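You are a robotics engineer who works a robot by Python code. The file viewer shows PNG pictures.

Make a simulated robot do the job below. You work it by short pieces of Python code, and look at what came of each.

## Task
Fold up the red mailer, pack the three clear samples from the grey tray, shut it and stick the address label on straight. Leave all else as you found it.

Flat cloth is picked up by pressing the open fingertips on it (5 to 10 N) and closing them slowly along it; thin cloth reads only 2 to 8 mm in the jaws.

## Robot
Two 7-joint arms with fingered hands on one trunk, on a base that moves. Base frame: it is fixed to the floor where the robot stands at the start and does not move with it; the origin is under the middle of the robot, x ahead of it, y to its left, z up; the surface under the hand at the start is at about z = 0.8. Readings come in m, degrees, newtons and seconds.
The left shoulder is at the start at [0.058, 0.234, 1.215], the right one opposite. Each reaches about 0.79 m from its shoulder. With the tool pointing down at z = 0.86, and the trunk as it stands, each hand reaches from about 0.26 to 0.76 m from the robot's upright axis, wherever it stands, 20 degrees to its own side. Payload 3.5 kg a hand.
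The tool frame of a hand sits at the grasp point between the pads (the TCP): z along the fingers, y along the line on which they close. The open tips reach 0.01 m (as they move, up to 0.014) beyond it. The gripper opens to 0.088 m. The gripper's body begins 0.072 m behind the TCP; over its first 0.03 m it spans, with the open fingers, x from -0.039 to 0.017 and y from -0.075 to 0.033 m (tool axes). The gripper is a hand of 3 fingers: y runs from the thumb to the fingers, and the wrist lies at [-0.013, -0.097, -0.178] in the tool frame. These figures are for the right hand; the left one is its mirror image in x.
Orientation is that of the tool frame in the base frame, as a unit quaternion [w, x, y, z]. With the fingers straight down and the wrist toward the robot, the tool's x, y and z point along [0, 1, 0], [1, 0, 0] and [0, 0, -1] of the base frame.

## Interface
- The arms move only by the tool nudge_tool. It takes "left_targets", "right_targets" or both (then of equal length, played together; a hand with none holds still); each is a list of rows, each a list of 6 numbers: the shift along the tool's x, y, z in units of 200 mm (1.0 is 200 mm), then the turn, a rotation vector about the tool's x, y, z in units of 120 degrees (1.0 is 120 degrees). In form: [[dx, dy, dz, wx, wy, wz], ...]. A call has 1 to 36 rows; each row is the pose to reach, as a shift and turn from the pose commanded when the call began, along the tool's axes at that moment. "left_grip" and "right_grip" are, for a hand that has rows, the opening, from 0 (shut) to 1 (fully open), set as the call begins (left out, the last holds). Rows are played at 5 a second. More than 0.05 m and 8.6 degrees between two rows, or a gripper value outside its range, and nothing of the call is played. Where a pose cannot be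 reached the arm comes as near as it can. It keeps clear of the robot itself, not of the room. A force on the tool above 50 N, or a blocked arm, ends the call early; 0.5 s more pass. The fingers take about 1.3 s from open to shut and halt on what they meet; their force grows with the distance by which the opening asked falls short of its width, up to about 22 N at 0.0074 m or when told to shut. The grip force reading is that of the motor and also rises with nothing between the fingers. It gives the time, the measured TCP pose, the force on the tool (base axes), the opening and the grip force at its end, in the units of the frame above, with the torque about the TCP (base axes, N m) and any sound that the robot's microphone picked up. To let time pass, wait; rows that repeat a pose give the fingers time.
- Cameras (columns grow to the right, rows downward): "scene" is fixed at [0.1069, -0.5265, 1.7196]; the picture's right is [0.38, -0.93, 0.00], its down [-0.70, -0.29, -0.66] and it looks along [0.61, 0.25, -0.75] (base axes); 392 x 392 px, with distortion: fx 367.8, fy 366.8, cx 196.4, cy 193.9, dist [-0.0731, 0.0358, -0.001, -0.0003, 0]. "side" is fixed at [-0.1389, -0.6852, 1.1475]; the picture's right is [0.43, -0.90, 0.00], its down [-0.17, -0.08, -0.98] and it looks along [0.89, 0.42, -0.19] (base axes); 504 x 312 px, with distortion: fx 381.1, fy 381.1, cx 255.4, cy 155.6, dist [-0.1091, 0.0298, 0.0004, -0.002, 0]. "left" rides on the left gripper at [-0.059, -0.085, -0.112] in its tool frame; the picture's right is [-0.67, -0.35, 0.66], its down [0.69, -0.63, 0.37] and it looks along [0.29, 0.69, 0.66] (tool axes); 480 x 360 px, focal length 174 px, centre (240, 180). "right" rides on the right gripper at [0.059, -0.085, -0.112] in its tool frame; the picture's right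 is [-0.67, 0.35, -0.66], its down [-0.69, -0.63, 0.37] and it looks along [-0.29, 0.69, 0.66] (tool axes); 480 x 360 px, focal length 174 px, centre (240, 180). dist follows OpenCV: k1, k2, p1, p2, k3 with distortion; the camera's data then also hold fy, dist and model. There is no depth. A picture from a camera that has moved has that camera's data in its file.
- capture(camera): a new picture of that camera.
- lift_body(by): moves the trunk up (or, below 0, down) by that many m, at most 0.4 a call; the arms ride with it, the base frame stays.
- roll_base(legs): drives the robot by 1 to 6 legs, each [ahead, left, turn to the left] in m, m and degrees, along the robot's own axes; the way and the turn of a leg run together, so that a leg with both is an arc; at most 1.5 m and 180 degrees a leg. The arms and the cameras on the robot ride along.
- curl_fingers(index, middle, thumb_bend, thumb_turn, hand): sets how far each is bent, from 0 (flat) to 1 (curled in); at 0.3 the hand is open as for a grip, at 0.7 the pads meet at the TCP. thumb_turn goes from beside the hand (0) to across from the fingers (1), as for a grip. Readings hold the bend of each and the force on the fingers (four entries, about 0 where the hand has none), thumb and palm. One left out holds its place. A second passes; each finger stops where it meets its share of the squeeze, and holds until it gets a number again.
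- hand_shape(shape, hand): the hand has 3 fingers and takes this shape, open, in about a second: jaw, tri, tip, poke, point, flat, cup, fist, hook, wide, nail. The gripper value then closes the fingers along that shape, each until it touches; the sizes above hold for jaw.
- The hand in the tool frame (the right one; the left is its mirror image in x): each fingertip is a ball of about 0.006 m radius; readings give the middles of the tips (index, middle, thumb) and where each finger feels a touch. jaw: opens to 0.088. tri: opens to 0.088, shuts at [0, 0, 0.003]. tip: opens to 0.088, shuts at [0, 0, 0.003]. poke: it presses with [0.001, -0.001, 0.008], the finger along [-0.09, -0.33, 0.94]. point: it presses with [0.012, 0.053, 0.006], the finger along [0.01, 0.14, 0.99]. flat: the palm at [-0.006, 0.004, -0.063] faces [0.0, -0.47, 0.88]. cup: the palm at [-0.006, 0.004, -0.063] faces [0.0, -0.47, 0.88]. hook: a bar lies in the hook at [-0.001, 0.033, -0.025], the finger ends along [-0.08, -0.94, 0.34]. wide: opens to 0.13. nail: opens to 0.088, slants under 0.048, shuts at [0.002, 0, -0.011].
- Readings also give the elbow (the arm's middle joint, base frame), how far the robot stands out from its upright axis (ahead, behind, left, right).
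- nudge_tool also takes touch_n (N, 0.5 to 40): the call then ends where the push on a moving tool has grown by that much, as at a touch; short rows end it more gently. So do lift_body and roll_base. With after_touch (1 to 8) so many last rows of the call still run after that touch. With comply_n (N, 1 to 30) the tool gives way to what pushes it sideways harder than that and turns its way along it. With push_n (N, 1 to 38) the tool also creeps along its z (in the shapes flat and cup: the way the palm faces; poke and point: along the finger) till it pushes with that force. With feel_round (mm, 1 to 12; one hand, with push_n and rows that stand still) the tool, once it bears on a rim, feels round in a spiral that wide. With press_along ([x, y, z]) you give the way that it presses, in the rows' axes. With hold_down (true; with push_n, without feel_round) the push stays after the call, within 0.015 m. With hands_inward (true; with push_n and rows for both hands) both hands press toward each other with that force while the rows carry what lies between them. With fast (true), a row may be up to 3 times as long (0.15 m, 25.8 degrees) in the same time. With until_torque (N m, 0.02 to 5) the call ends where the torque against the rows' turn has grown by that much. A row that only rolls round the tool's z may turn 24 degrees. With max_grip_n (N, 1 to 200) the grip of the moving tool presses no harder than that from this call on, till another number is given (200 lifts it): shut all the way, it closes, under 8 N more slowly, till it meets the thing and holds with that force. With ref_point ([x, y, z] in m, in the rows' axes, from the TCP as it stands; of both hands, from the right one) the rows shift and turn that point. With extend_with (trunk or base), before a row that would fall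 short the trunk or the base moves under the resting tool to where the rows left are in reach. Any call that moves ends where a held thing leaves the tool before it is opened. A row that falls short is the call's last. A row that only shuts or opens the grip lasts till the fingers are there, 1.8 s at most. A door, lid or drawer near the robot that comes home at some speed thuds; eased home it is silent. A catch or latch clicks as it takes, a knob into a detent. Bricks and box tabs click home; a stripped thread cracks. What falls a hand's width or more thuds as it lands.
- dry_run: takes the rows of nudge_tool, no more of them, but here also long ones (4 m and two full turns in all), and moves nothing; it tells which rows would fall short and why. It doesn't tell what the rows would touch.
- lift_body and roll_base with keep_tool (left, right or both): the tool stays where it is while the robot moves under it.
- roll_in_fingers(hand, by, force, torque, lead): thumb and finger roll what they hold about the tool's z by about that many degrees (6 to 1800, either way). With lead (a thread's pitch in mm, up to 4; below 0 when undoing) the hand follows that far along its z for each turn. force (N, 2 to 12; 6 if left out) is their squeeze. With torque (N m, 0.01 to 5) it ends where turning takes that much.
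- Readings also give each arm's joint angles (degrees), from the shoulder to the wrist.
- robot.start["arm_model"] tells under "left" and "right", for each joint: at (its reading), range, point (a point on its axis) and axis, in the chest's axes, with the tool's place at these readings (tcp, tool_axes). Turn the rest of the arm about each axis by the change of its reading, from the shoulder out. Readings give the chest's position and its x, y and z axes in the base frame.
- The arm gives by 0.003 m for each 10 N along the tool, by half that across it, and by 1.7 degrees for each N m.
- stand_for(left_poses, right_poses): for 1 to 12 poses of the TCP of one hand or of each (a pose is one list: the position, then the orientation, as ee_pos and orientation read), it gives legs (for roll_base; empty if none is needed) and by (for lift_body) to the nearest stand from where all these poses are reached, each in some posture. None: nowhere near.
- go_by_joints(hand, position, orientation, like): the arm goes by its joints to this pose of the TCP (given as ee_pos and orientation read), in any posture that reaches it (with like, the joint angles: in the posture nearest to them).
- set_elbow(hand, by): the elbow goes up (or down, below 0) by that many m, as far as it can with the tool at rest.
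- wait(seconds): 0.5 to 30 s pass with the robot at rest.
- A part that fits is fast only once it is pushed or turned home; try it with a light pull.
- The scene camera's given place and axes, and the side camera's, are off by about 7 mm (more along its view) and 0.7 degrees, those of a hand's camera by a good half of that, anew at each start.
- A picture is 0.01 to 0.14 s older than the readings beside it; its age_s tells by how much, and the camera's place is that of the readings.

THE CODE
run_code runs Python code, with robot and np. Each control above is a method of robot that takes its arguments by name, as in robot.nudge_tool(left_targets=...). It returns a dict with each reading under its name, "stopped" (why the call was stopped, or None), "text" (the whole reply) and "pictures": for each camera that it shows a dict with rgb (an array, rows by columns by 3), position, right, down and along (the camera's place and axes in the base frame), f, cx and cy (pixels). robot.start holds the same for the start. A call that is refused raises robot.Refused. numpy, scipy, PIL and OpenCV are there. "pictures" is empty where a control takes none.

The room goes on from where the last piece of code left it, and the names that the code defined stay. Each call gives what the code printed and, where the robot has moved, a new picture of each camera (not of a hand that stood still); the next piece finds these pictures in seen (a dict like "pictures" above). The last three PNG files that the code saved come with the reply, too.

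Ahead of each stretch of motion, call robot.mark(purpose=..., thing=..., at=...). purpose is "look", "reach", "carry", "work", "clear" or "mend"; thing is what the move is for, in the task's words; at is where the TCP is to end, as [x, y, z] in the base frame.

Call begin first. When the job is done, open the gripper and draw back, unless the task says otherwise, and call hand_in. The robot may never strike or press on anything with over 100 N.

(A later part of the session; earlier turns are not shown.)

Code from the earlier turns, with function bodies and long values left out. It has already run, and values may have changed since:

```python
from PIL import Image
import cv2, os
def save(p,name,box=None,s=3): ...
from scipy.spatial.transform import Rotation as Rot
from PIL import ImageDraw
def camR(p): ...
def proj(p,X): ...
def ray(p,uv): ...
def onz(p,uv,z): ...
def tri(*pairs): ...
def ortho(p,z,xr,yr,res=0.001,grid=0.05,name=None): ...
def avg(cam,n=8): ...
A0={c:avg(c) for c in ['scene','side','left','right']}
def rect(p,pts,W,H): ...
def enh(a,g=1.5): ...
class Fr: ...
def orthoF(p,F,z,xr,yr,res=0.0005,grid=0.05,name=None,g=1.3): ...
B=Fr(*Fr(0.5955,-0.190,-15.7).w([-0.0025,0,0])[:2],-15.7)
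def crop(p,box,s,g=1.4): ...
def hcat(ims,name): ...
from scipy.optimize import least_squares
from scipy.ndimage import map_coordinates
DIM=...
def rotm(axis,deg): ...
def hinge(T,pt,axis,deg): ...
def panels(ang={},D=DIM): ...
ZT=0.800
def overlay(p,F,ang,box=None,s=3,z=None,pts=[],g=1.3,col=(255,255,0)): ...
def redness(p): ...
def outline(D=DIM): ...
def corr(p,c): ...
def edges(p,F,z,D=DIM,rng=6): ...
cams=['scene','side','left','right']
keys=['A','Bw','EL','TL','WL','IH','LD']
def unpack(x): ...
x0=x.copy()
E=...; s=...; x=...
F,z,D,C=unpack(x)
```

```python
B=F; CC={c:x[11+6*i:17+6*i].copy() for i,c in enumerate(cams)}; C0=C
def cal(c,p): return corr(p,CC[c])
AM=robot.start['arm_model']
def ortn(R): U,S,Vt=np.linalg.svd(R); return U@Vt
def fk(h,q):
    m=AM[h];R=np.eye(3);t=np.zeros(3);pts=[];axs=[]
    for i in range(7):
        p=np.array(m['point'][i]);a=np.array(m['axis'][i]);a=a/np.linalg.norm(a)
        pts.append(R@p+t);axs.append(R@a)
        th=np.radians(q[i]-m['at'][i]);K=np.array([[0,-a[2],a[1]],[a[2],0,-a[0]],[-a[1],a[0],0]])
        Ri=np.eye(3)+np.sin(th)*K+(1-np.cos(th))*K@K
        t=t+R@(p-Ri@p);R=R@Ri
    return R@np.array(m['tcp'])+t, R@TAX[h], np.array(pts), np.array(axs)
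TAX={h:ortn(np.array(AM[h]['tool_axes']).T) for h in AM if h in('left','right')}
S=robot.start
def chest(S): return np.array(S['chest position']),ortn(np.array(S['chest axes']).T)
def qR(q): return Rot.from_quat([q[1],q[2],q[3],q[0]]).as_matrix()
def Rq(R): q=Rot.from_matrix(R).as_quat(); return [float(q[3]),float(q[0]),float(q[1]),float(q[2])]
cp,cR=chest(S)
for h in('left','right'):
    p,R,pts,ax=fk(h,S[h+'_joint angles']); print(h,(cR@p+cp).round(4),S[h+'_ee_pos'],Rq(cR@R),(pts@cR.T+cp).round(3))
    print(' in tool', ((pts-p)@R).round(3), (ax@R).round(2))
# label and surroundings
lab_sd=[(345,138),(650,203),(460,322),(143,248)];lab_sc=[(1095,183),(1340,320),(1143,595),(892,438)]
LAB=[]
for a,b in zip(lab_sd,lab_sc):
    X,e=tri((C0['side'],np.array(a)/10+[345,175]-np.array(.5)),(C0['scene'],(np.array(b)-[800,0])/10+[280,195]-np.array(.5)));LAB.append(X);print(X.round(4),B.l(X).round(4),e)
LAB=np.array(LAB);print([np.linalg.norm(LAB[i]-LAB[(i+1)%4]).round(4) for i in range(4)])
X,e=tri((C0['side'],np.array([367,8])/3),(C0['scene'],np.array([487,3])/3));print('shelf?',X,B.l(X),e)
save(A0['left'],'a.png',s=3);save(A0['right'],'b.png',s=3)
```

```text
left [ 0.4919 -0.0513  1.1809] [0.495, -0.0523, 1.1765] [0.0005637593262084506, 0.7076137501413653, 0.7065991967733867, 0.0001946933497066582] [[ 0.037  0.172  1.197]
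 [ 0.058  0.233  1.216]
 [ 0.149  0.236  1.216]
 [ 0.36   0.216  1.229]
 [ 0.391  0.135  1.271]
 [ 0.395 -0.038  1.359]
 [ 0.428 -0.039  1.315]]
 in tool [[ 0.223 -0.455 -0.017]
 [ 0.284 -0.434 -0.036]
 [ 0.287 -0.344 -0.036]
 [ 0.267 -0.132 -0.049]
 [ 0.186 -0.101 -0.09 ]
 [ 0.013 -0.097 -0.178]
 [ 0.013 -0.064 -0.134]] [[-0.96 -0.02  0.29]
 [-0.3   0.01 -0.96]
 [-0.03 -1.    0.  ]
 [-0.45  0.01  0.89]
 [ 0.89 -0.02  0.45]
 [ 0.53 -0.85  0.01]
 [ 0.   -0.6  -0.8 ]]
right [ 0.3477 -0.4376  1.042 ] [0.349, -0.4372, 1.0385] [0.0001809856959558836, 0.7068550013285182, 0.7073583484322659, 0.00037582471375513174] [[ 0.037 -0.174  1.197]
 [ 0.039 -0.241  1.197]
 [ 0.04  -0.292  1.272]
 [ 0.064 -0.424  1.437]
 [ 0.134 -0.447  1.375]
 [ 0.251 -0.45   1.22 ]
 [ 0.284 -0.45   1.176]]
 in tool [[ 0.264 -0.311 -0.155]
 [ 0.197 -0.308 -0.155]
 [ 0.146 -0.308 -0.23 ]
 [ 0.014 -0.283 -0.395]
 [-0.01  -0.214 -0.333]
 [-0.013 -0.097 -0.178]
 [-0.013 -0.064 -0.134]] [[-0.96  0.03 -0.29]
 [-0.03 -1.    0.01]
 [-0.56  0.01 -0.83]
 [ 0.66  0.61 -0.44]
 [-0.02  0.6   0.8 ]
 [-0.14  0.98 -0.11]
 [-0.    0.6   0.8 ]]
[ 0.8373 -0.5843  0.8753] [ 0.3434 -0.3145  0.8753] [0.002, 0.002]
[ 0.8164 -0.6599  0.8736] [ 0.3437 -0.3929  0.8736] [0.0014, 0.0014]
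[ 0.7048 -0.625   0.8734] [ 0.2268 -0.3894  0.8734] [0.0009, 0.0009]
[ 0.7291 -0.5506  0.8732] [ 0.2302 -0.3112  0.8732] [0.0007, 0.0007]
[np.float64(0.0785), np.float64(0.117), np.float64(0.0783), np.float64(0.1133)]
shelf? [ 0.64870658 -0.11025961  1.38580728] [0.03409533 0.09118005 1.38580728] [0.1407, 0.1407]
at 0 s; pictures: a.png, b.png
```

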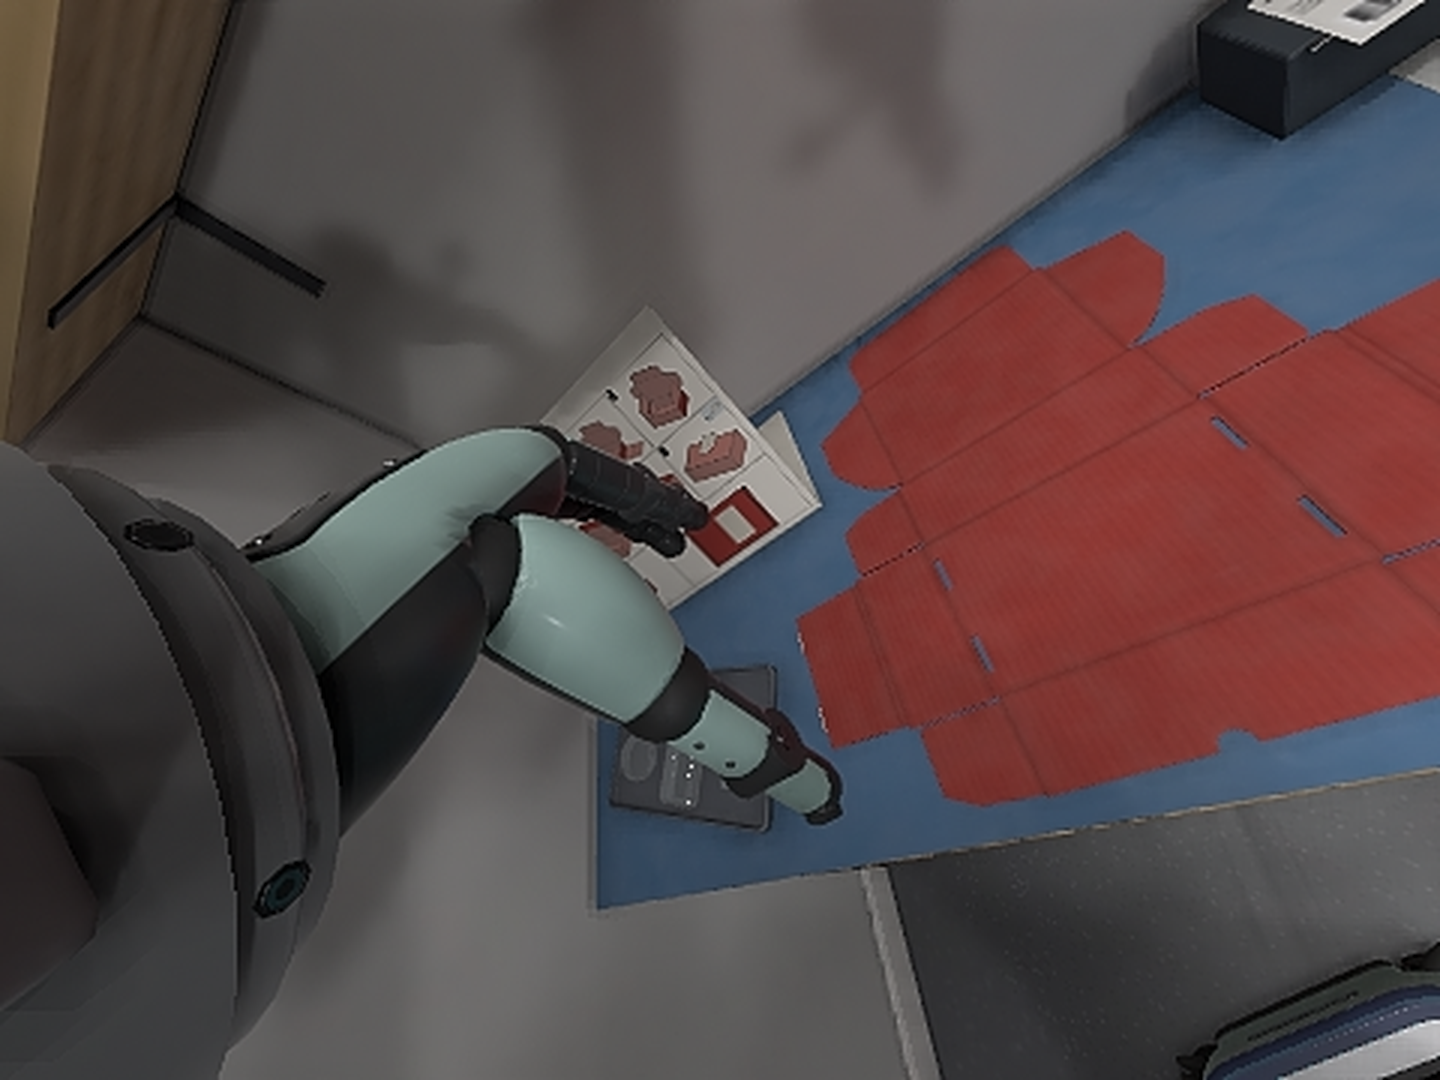

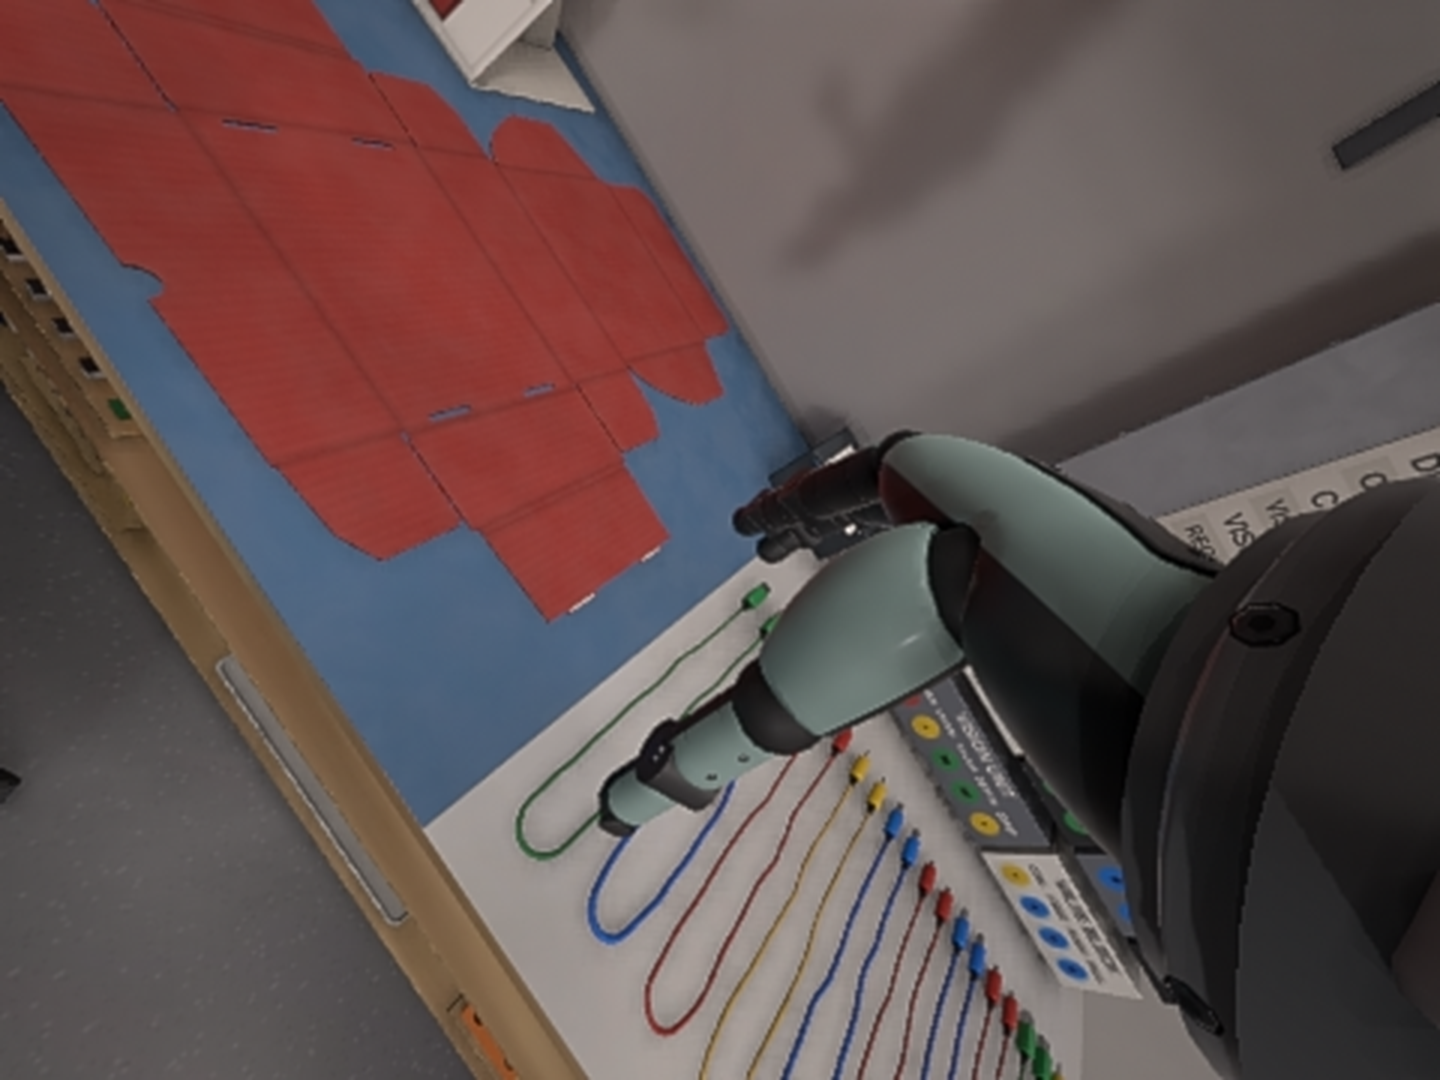

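```python
def onplane(p,uv,pt,n):
    o,d=ray(p,uv);return o+d*((np.array(pt)-o)@n)/(d@n)
h3=lambda u,v:np.array([u,v])/3-0.333
X,e=tri((C0['side'],h3(150,815)),(C0['scene'],h3(143,810)));print('low shelf corner',B.l(X).round(3),e)
X,e=tri((C0['side'],h3(97,560)),(C0['left'],h3(597,908)));print('table FL corner',B.l(X).round(3),e)
w1=onz(C0['scene'],h3(480,392),.799);w2=onz(C0['scene'],h3(880,622),.799);print('wall',B.l(w1),B.l(w2))
n=np.cross(w2-w1,[0,0,1]);n/=np.linalg.norm(n)
sb=onplane(C0['left'],h3(185,185),w1,n);print('shelf back',B.l(sb))
print('shelf back left',B.l(onplane(C0['left'],h3(143,315),w1,n)),'bracket low end',B.l(onplane(C0['left'],h3(322,292),w1,n)),B.l(onplane(C0['right'],h3(1338,155),w1,n)))
for uv in[(487,3),(1170,262)]: print('shelf front',B.l(onz(C0['scene'],h3(*uv),sb[2])))
print('shelf front (left cam)',B.l(onz(C0['left'],h3(10,430),sb[2])),B.l(onz(C0['left'],h3(55,5),sb[2])))
for z in(0.15,0.25,0.35,0.5): print(z,onz(C0['left'],h3(1300,1005),z).round(3),onz(C0['left'],h3(1185,1060),z).round(3),onz(C0['left'],h3(1430,950),z).round(3),onz(C0['scene'],h3(150,1135),z).round(3),onz(C0['right'],h3(15,780),z).round(3))
print('handle',[B.l(onz(C0['right'],h3(*uv),.74)).round(3) for uv in[(222,662),(400,920)]])
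print('edge',[B.l(onz(C0['right'],h3(*uv),.799)).round(3) for uv in[(0,200),(425,828)]])
hcat([crop(A0['scene'],(0,290,130,392),6,g=2.5),crop(A0['side'],(0,170,130,312),5,g=2.5)],'a.png')
hcat([crop(A0['left'],(340,270,480,360),7,g=2.5)],'b.png')
```

```text
low shelf corner [-0.228  0.292  0.656] [0.0204, 0.0204]
table FL corner [-0.15   0.661  0.797] [0.001, 0.001]
wall [0.41995218 0.33773115 0.799     ] [ 0.39888728 -0.25180909  0.799     ]
shelf back [0.42400296 0.45109967 1.41361531]
shelf back left [0.43038603 0.62974188 1.4143533 ] bracket low end [0.42497381 0.47827084 1.29620315] [ 0.39645752 -0.31981034  1.30328739]
shelf front [0.20300726 0.08050141 1.41361531]
shelf front [ 0.18052737 -0.39320883  1.41361531]
shelf front (left cam) [0.19561387 0.57587789 1.41361531] [0.16635757 0.23016435 1.41361531]
0.15 [ 0.236 -0.007  0.15 ] [0.233 0.156 0.15 ] [ 0.235 -0.162  0.15 ] [0.234 0.151 0.15 ] [ 0.223 -0.202  0.15 ]
0.25 [ 0.251 -0.016  0.25 ] [0.249 0.133 0.25 ] [ 0.25  -0.157  0.25 ] [0.226 0.107 0.25 ] [ 0.227 -0.219  0.25 ]
0.35 [ 0.267 -0.025  0.35 ] [0.264 0.109 0.35 ] [ 0.265 -0.153  0.35 ] [0.218 0.064 0.35 ] [ 0.231 -0.237  0.35 ]
0.5 [ 0.289 -0.038  0.5  ] [0.287 0.074 0.5  ] [ 0.288 -0.146  0.5  ] [ 0.207 -0.001  0.5  ] [ 0.237 -0.264  0.5  ]
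handle [array([-0.219, -0.198,  0.74 ]), array([-0.227, -0.381,  0.74 ])]
edge [array([-0.184,  0.05 ,  0.799]), array([-0.202, -0.338,  0.799])]
at 0 s; pictures: a.png, b.png
```

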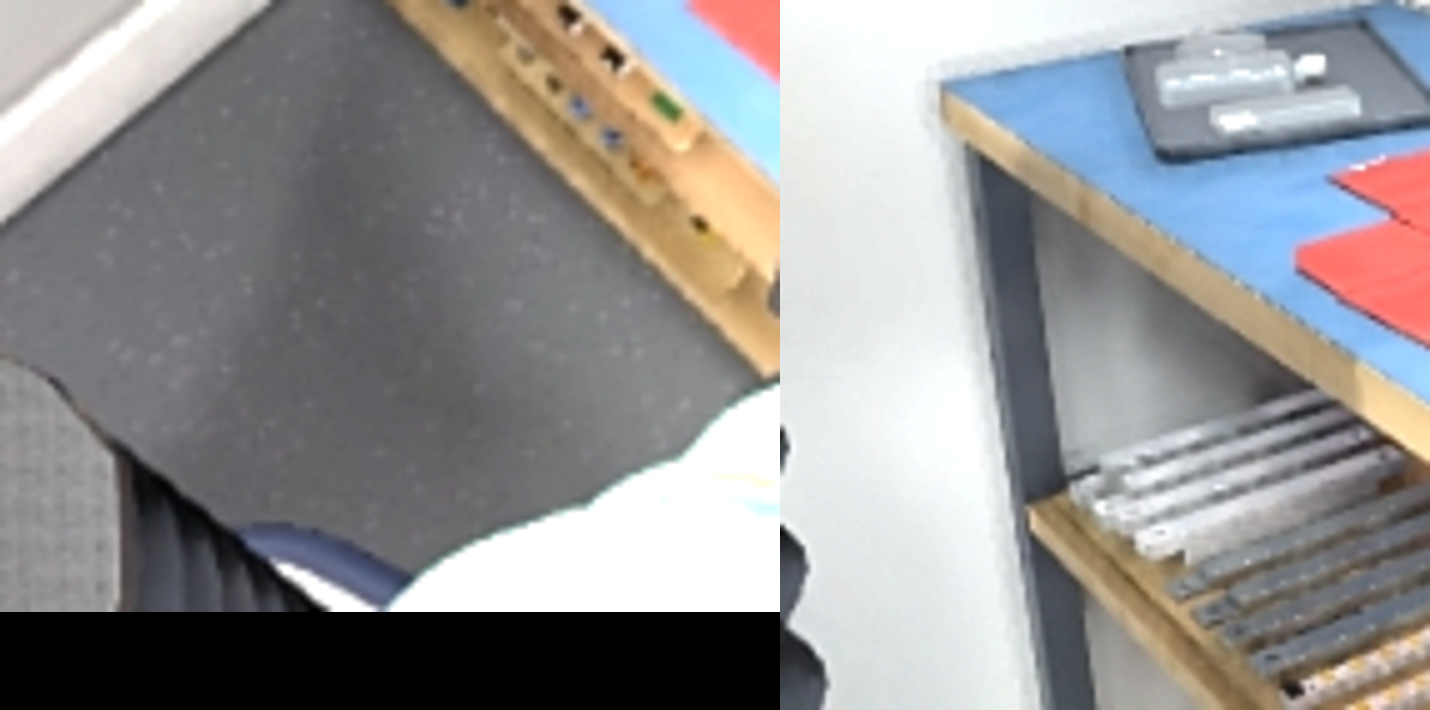

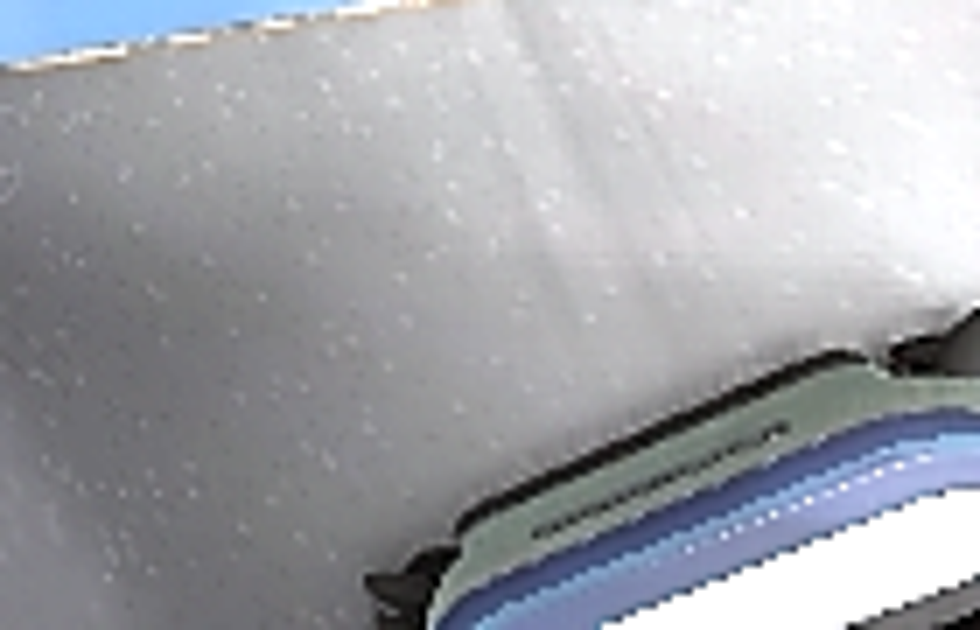

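```python
from scipy.spatial.transform import Slerp
RD=np.array([[0,1,0],[1,0,0],[0,0,-1.]]).T
def ori(psi,tau=0,rho=0,F=None):
    # psi: heading of tool y in the box frame; tau: tool z swings toward +y (thumb lower); rho: tool z swings to the left of the heading
    F=B if F is None else F
    return F.R@rotm([0,0,1],psi)@rotm([1,0,0],rho)@rotm([0,1,0],-tau)@RD
def W(a,b,h,F=None): return (B if F is None else F).w([a,b,ZT+h])
def Lc(p,F=None): return ((B if F is None else F).l(p)-[0,0,ZT]).round(4)
def ik(h,p,R,ch,q0,it=60):
    cp,cR=ch;pt=cR.T@(p-cp);Rt=cR.T@R;lo,hi=np.array(AM[h]['range']).T;q=np.array(q0,float)
    for k in range(it):
        pp,RR,pts,ax=fk(h,q);e=np.r_[pt-pp,0.2*Rot.from_matrix(Rt@RR.T).as_rotvec()]
        if np.linalg.norm(e)<2e-4:break
        J=np.r_[np.cross(ax,pp-pts).T,0.2*ax.T]
        for _ in range(2):
            dq=J.T@np.linalg.solve(J@J.T+1e-4*np.eye(6),e)
            bad=((q<=lo+1)&(dq<0))|((q>=hi-1)&(dq>0))
            if not bad.any():break
            J[:,bad]=0
        dq=np.degrees(dq);dq*=min(1,15/np.abs(dq).max());q=np.clip(q+dq,lo+1,hi-1)
    return q,np.linalg.norm(e)
def hyp(p,R,stand):
    # pose as seen from a supposed stand (a,b,heading in box frame), mapped to the present stand
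    x,y,hd=S['robot x, y, heading'];Fs=Fr(*B.w([stand[0],stand[1],0])[:2],B.deg+stand[2]);Fc=Fr(x,y,hd)
    return [float(v) for v in Fc.w(Fs.l(p))]+Rq(Fc.R@Fs.R.T@R)
tests=dict(
 fw0=('right',W(-.15,-.08,.005),ori(15,20)),fw0b=('right',W(-.15,-.09,.005),ori(30,25)),fw1=('right',W(-.04,-.08,.05),ori(15,-15)),
 ear=('right',W(.11,-.19,.005),ori(90,20)),ear70=('right',W(.11,-.19,.005),ori(70,20)),ear2=('right',W(.125,-.12,.055),ori(90,0,0)),ear3=('right',W(.025,-.12,.045),ori(90,0,-25)),
 side=('right',W(0,-.28,.005),ori(90,20)),side2=('right',W(0,-.12,.035),ori(90,0)),side3=('right',W(0,-.06,.09),ori(90,-20)),
 hold=('left',W(0,.06,.008),ori(-60,0)),sideL=('left',W(0,.28,.005),ori(-90,20)),sideL2=('left',W(0,.12,.035),ori(-90,0)),earL=('left',W(.11,.17,.04),ori(-45,0)),
 lab=('right',W(.235,-.35,.073),ori(180,-80)))
for st in[(-0.47,0,0),(-0.5,0,0)]:
    print(st)
    for k,(h,p,R) in tests.items():
        r=robot.stand_for(**{h+'_poses':[hyp(p,R,st)]}); print('  ',k,{a:r[a] for a in r if a in('legs','by')} if r else r)
print(r)
```

```text
(-0.47, 0, 0)
   fw0 {'legs': [], 'by': 0.0}
   fw0b {'legs': [], 'by': 0.0}
   fw1 {'legs': [], 'by': 0.0}
   ear {'legs': [[0.075, -0.075, 0.0]], 'by': -0.1}
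   ear70 {'legs': [], 'by': -0.2}
   ear2 {'legs': [[0.075, 0.0, 0.0]], 'by': -0.1}
   ear3 {'legs': [], 'by': 0.0}
   side {'legs': [], 'by': -0.1}
   side2 {'legs': [], 'by': -0.1}
   side3 {'legs': [[0.075, 0.0, 0.0]], 'by': 0.0}
   hold {'legs': [], 'by': 0.0}
   sideL {'legs': [], 'by': -0.1}
   sideL2 {'legs': [], 'by': 0.0}
   earL {'legs': [], 'by': -0.1}
   lab {'legs': [], 'by': -0.2}
(-0.5, 0, 0)
   fw0 {'legs': [], 'by': 0.0}
   fw0b {'legs': [], 'by': 0.0}
   fw1 {'legs': [], 'by': 0.0}
   ear {'legs': [[0.075, 0.0, 0.0]], 'by': -0.2}
   ear70 {'legs': [], 'by': -0.2}
   ear2 {'legs': [[0.075, 0.0, 0.0]], 'by': -0.2}
   ear3 {'legs': [], 'by': 0.0}
   side {'legs': [], 'by': -0.2}
   side2 {'legs': [], 'by': -0.1}
   side3 {'legs': [[0.075, 0.0, 0.0]], 'by': 0.0}
   hold {'legs': [], 'by': 0.0}
   sideL {'legs': [], 'by': -0.2}
   sideL2 {'legs': [], 'by': -0.1}
   earL {'legs': [], 'by': -0.1}
   lab {'legs': [], 'by': -0.2}
{'stopped': None, 'text': 'legs: []\nby: -0.2', 'legs': [], 'by': -0.2, 'pictures': {}}
at 0 s; pictures: scene, side
```

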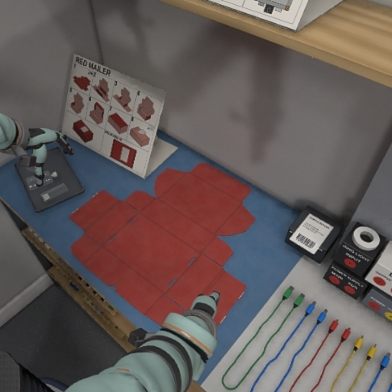

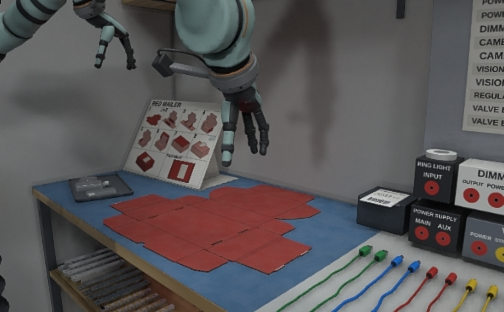

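```python
CMD={h:(np.array(S[h+'_ee_pos']),qR(S[h+'_orientation'])) for h in('left','right')}
def meas(h,r=None):
    r=S if r is None else r; return np.array(r[h+'_ee_pos']),qR(r[h+'_orientation'])
def rows_of(start,poses):
    p0,R0=start
    return [[float(v) for v in np.r_[R0.T@(p-p0)/0.2,np.degrees(Rot.from_matrix(R0.T@R).as_rotvec())/120]] for p,R in poses]
def dry(h,poses,start=None):
    return robot.dry_run(**{h+'_targets':rows_of(CMD[h] if start is None else start,poses)})
def hp(p,R,st):
    v=hyp(p,R,st);return np.array(v[:3]),qR(v[3:])
for st in[(-0.47,0,0),(-0.40,0,0)]:
  print('==',st)
  for h,seq in[('right',['fw0','fw1','ear3','ear70','ear','ear2','side','side2','side3']),('left',['hold','sideL2','sideL','earL'])]:
    r=dry(h,[hp(*tests[k][1:],st) for k in seq]);print(seq,r['text'])
    q=S[h+'_joint angles']
    for k in seq:
        q,e=ik(h,*hp(*tests[k][1:],st),chest(S),q,200);pts=fk(h,q)[2];print('   ',k,q.round(0),round(e,4),np.linalg.norm(pts[5]-pts[1]).round(3))
```

```text
== (-0.47, 0, 0)
['fw0', 'fw1', 'ear3', 'ear70', 'ear', 'ear2', 'side', 'side2', 'side3'] right hand would fall short: row 1, 2, 3, 4, 5, 6, 7, 8, 9 (row 1: joint 2, 4 at its end (1 is at the shoulder); short by 0.298 m and 18.0 degrees; another posture of the arm reaches the last pose; with extend_with the robot looks for a place from which the rows are in reach)
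right fingertips at the last pose, as now bent (base frame): [[0.463, -0.015, 0.872], [0.477, -0.014, 0.871], [0.469, -0.107, 0.907]]
    fw0 [ -7.  26. -47. 127. -11. -64.  62.] 0.0 0.314
    fw1 [  24.    4.  -21.  107.   50. -125.   59.] 0.0001 0.397
    ear3 [ 30.  34. -30.  98.  79. -71. -43.] 0.0 0.428
    ear70 [ 44.  28. -19.  46. 117. -76. -63.] 0.0 0.563
    ear [  59.   17.   20.   18.   89. -107.  -76.] 0.0157 0.589
    ear2 [  62.    9.    8.   34.   76. -106.  -53.] 0.0002 0.579
    side [  33.   19.   24.   58.  114. -137.  -49.] 0.0 0.542
    side2 [  32.    2.    5.   85.   87. -131.  -27.] 0.0001 0.473
    side3 [  42.   -2.  -10.   86.   84. -146.    1.] 0.0001 0.47
['hold', 'sideL2', 'sideL', 'earL'] every row is in reach
left fingertips at the last pose, as now bent (base frame): [[0.608, 0.135, 0.841], [0.618, 0.144, 0.84], [0.541, 0.208, 0.842]]
    hold [ 37.  30. -43.  93.  70. -69.   6.] 0.0 0.446
    sideL2 [ 43.  39. -43.  86. 106. -79. -32.] 0.0 0.469
    sideL [ 33.  46. -28.  59. 142. -95. -70.] 0.0 0.539
    earL [ 50.  42. -49.  75.  84. -56.   2.] 0.0 0.5
== (-0.4, 0, 0)
['fw0', 'fw1', 'ear3', 'ear70', 'ear', 'ear2', 'side', 'side2', 'side3'] right hand would fall short: row 1, 2, 3, 4, 5, 6, 7, 8, 9 (row 1: joint 4 at its end (1 is at the shoulder); short by 0.35 m and 21.0 degrees; another posture of the arm reaches the last pose; with extend_with the robot looks for a place from which the rows are in reach)
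right fingertips at the last pose, as now bent (base frame): [[0.393, -0.015, 0.872], [0.407, -0.014, 0.871], [0.399, -0.108, 0.907]]
    fw0 [-65. 146.  28. 143. -12. -41. 152.] 0.1778 0.241
    fw1 [-65. 146.  48. 132.  54. -28. 101.] 0.1334 0.293
    ear3 [-65. 146.  43. 123. -58.  -1. 116.] 0.115 0.332
    ear70 [-65. 146.  35. 114. -81. -12. 171.] 0.1658 0.37
    ear [ -65.  146.   62.  108. -109.  -23.  171.] 0.3837 0.392
    ear2 [-65. 146.  46. 107.  -5.  23.  66.] 0.1688 0.395
    side [-65. 146.  19. 108.  29.  40.  10.] 0.1121 0.393
    side2 [-65. 146.  40. 126.   1.   2.  67.] 0.1254 0.32
    side3 [-65. 146.  55. 126. -85.  22. 151.] 0.1377 0.317
['hold', 'sideL2', 'sideL', 'earL'] every row is in reach
left fingertips at the last pose, as now bent (base frame): [[0.538, 0.134, 0.841], [0.548, 0.144, 0.84], [0.471, 0.208, 0.842]]
    hold [ 29.  35. -45. 109.  63. -71.  16.] 0.0 0.389
    sideL2 [ 37.  48. -47. 104. 100. -72. -24.] 0.0 0.407
    sideL [ 21.  56. -30.  80. 143. -83. -72.] 0.0 0.487
    earL [ 43.  51. -51.  96.  76. -55.  16.] 0.0 0.437
at 0 s; pictures: scene, side
```

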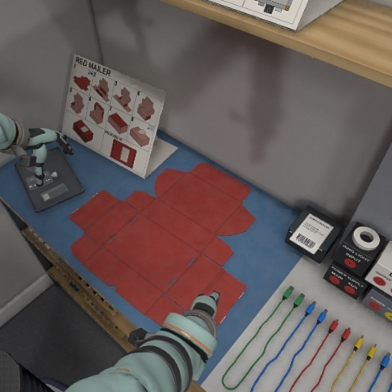

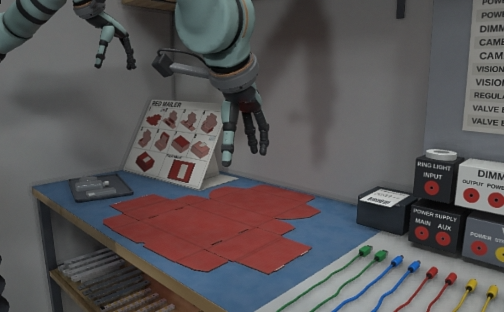

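```python
def upd(r,hands=()):
    global S
    S=r
    for h in hands: CMD[h]=meas(h,r)
    return r
def show(r=None,hs=('left','right')):
    r=S if r is None else r
    print('t',r['time_s'],'stopped',r['stopped'])
    known=set(robot.start.keys())
    for l in r['text'].split('\n'):
        if l.split(':')[0] not in known: print('  >>',l)
    for h in hs:
        p,R=meas(h,r);print(' ',h,Lc(p),'cmd',Lc(CMD[h][0]),'F',(np.array(r[h+'_ft_force'])@B.R).round(1),'op',r[h+'_opening'],'ff',r[h+'_finger forces'],'q',np.round(r[h+'_joint angles']).astype(int).tolist())
def leg_to(a,b,hd):
    x,y,h0=S['robot x, y, heading'];T=B.w([a,b,0]);th=np.radians(B.deg+hd-h0)
    d=rotm([0,0,1],-h0-np.degrees(th)/2)@(T-[x,y,0])/np.sinc(th/2/np.pi)
    return [float(d[0]),float(d[1]),float(np.degrees(th))]
leg=leg_to(-0.47,0.0,-0.8);print(leg)
robot.mark(purpose='reach',thing='red mailer',at=[float(v) for v in W(0,.06,.01)])
upd(robot.roll_base(legs=[leg]),('left','right'));show();print(S['robot x, y, heading'],B.l(S['robot x, y, heading'][:2]+[0]),S['stands out'],S['chest position'])
```

```text
[0.1478332165317936, -0.04050186292568976, -16.73264375153527]
t 2.0 stopped None
  left [ 0.0202 -0.0644  0.378 ] cmd [ 0.0202 -0.0644  0.378 ] F [-0.2  0.   0.8] op 0.0877 ff [0.0, 0.1, 0.0, 0.0, 0.1, 0.0] q [94, 20, -46, 90, 107, -143, 128]
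  right [-0.1357 -0.4468  0.2375] cmd [-0.1357 -0.4468  0.2375] F [ 0.5 -0.6  0.2] op 0.0878 ff [0.0, 0.0, 0.0, 0.1, 0.1, 0.0] q [6, 146, -39, 130, 50, 1, 81]
[0.1365, -0.0561, -17.3] [-0.47375863  0.0053127   0.        ] [0.558, 0.234, 0.301, 0.511] [0.1363, -0.0628, 1.1981]
at 2 s; pictures: scene, right, left, side
```

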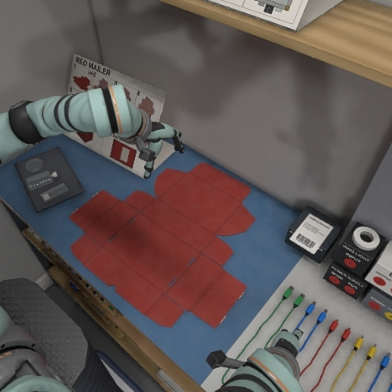

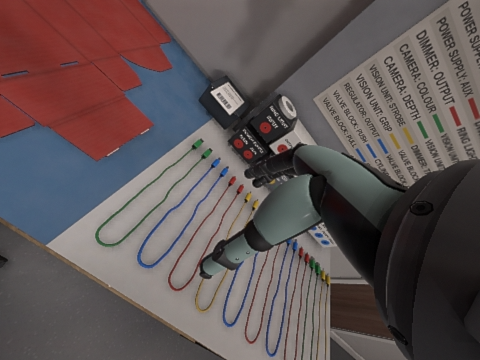

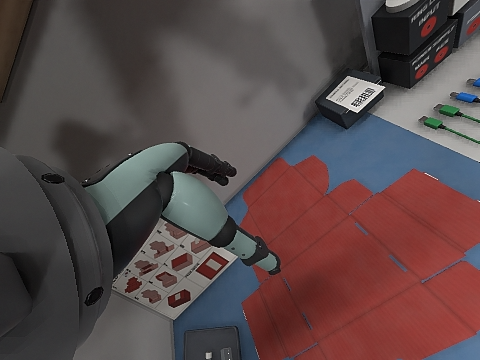

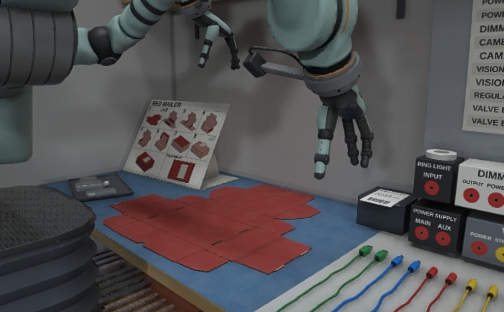

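```python
def snap(cams=('scene','side','left','right'),n=3): return {c:cal(c,avg(c,n)) for c in cams}
V=snap(n=6)
hcat([overlay(V['left'],B,{},box=(220,130,480,360),s=4,z=0.8007),overlay(V['right'],B,{},box=(0,0,200,180),s=4,z=.8007)],'a.png')
hcat([crop(V['scene'],(5,140,95,220),10,g=1.8),crop(V['left'],(110,195,250,360),6,g=1.6)],'b.png')
V1=V
for uv in[(100,305),(95,240),(85,205),(40,185)]:
    o,d=ray(V['side'],uv);ob=B.l(o);db=d@B.R;t=(-0.05-ob[1])/db[1];print((ob+db*t).round(3))
```

```text
[-0.281 -0.05   0.733]
[-0.277 -0.05   0.863]
[-0.289 -0.05   0.932]
[-0.359 -0.05   0.983]
at 2 s; pictures: a.png, b.png
```

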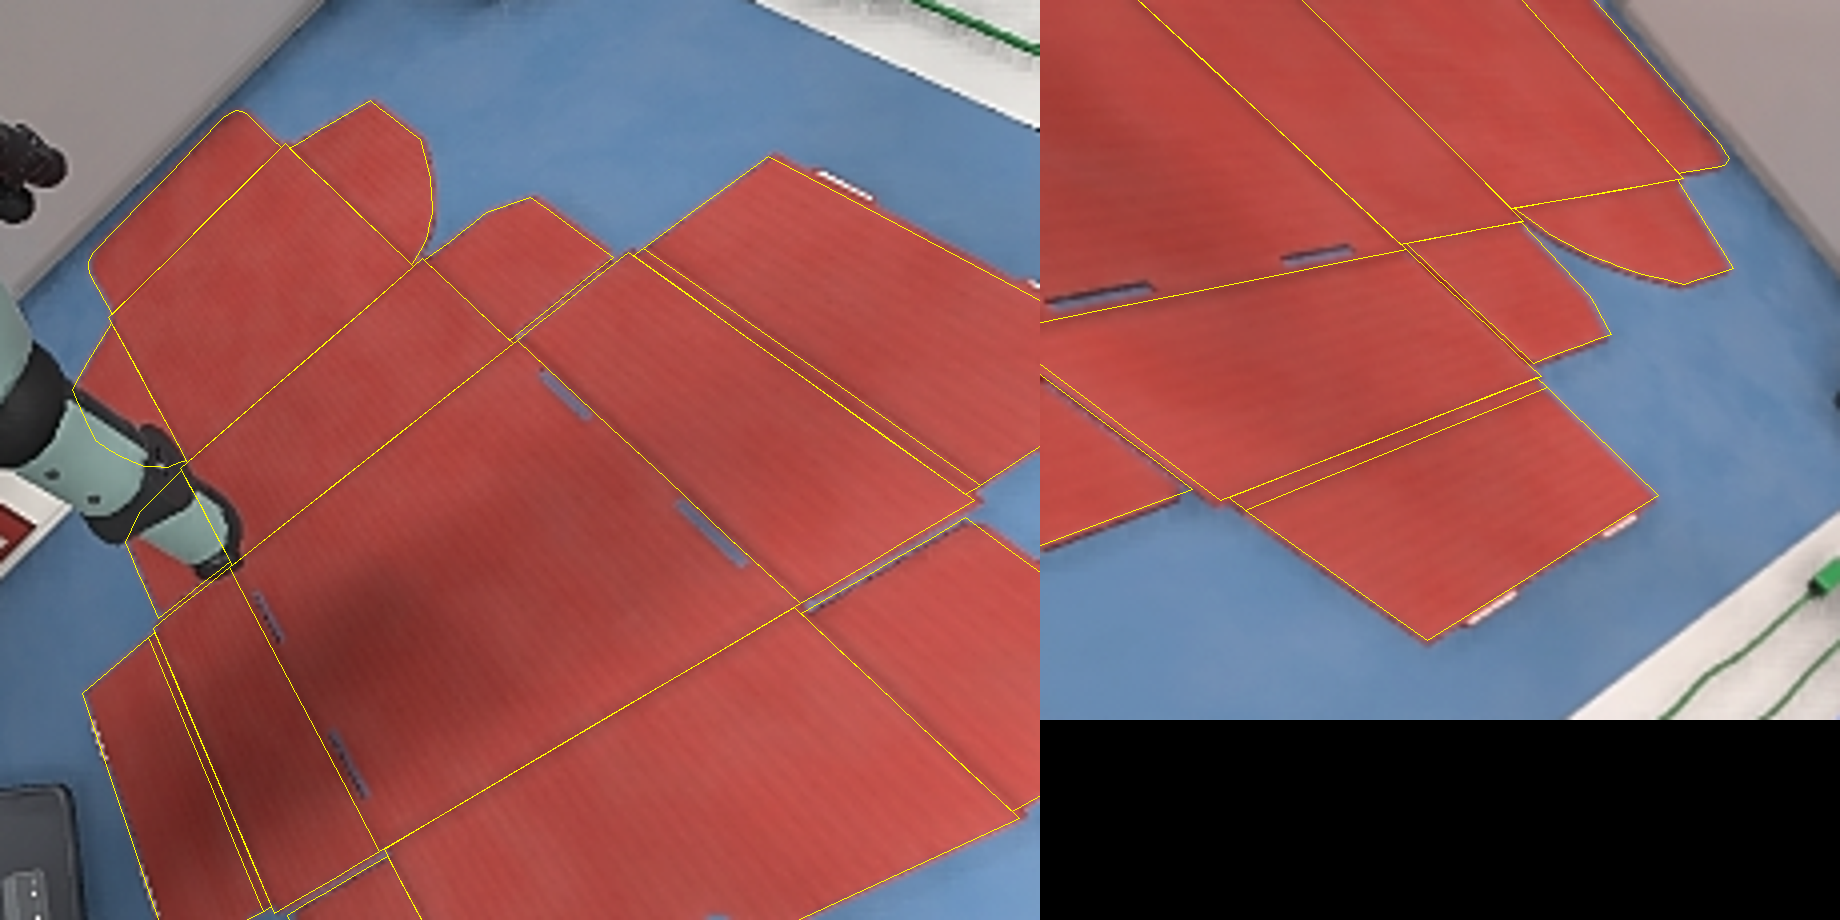

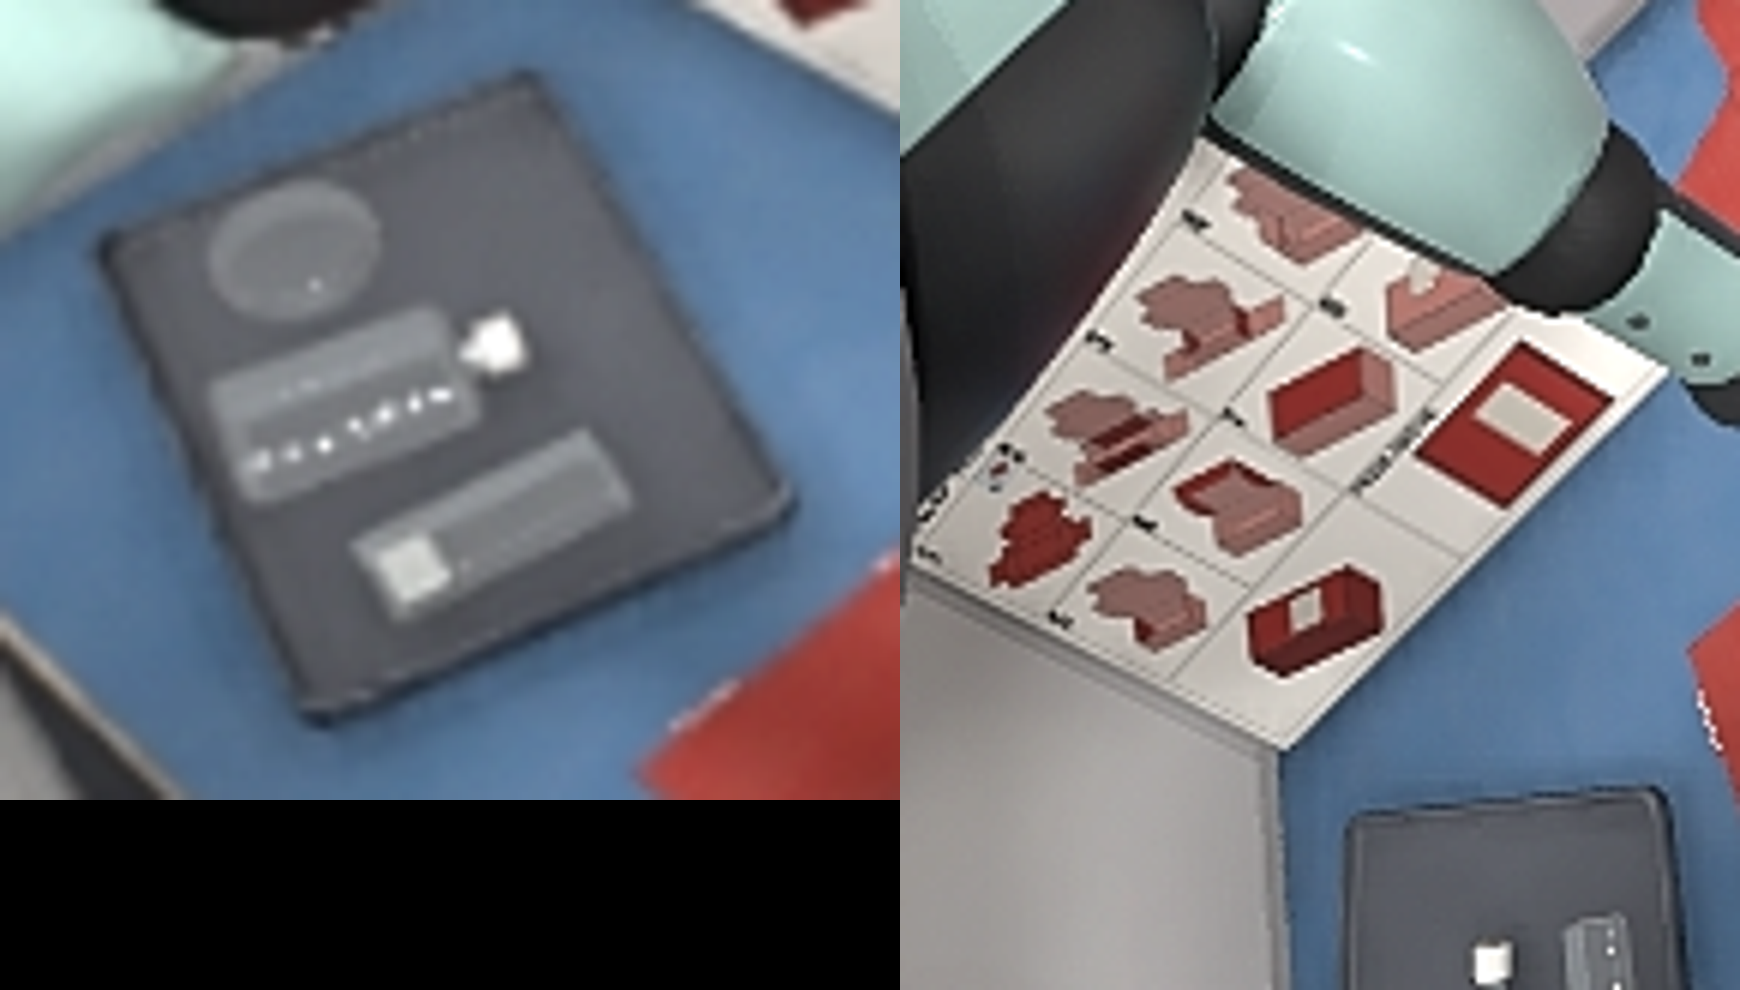

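```python
hcat([crop(V['scene'],(0,250,170,392),6,g=2.2),orthoF(V['scene'],B,0.93,(-0.55,-0.1),(-0.3,0.3),res=0.0008,g=2.2)],'a.png')
orthoF(V['scene'],B,0.806,(-0.2,0.2),(0.25,0.68),res=0.0005,g=1.8,name='b.png')
for nm,p,R in[('a',W(-.145,-.08,.005),ori(0,20)),('b',W(-.145,-.09,.005),ori(20,15)),('c',W(-.145,-.10,.005),ori(35,15)),('d',W(-.145,-.10,.005),ori(45,15)),('e',W(-.145,-.08,.005),ori(0,5)),('e',W(-.22,0,.005),ori(0,25))]:
    r=robot.stand_for(right_poses=[list(map(float,p))+Rq(R)]);print(nm,r['text'].replace('\n',' '),'cam',Lc(p+R@[.059,-.085,-.112]),'wrist',Lc(p+R@[-.013,-.097,-.178]))
    Rm=ori(-np.degrees(np.arctan2((B.R.T@R)[1,1],(B.R.T@R)[0,1])),np.degrees(np.arcsin(R[2,1])));pm=Lc(p)*[1,-1,1]
    print('   mirrored with left:',dry('left',[(W(-.1,.1,.1),Rm),(W(*pm),Rm)])['text'].split('\n')[0])
```

```text
a legs: [] by: 0.0 cam [-0.2632 -0.021   0.0812] wrist [-0.297  -0.093   0.1391]
   mirrored with left: every row is in reach
b legs: [] by: 0.0 cam [-0.2696 -0.0726  0.0912] wrist [-0.2719 -0.15    0.1518]
   mirrored with left: every row is in reach
c legs: [] by: 0.0 cam [-0.2698 -0.1154  0.0912] wrist [-0.252  -0.1908  0.1518]
   mirrored with left: every row is in reach
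d legs: [] by: 0.0 cam [-0.2653 -0.1368  0.0912] wrist [-0.2346 -0.208   0.1518]
   mirrored with left: every row is in reach
e legs: [] by: 0.0 cam [-0.2394 -0.021   0.1092] wrist [-0.2571 -0.093   0.1739]
   mirrored with left: every row is in reach
e legs: [] by: 0.0 cam [-0.3444  0.059   0.0706] wrist [-0.3831 -0.013   0.1253]
   mirrored with left: every row is in reach
at 2 s; pictures: scene, side, a.png, b.png
```

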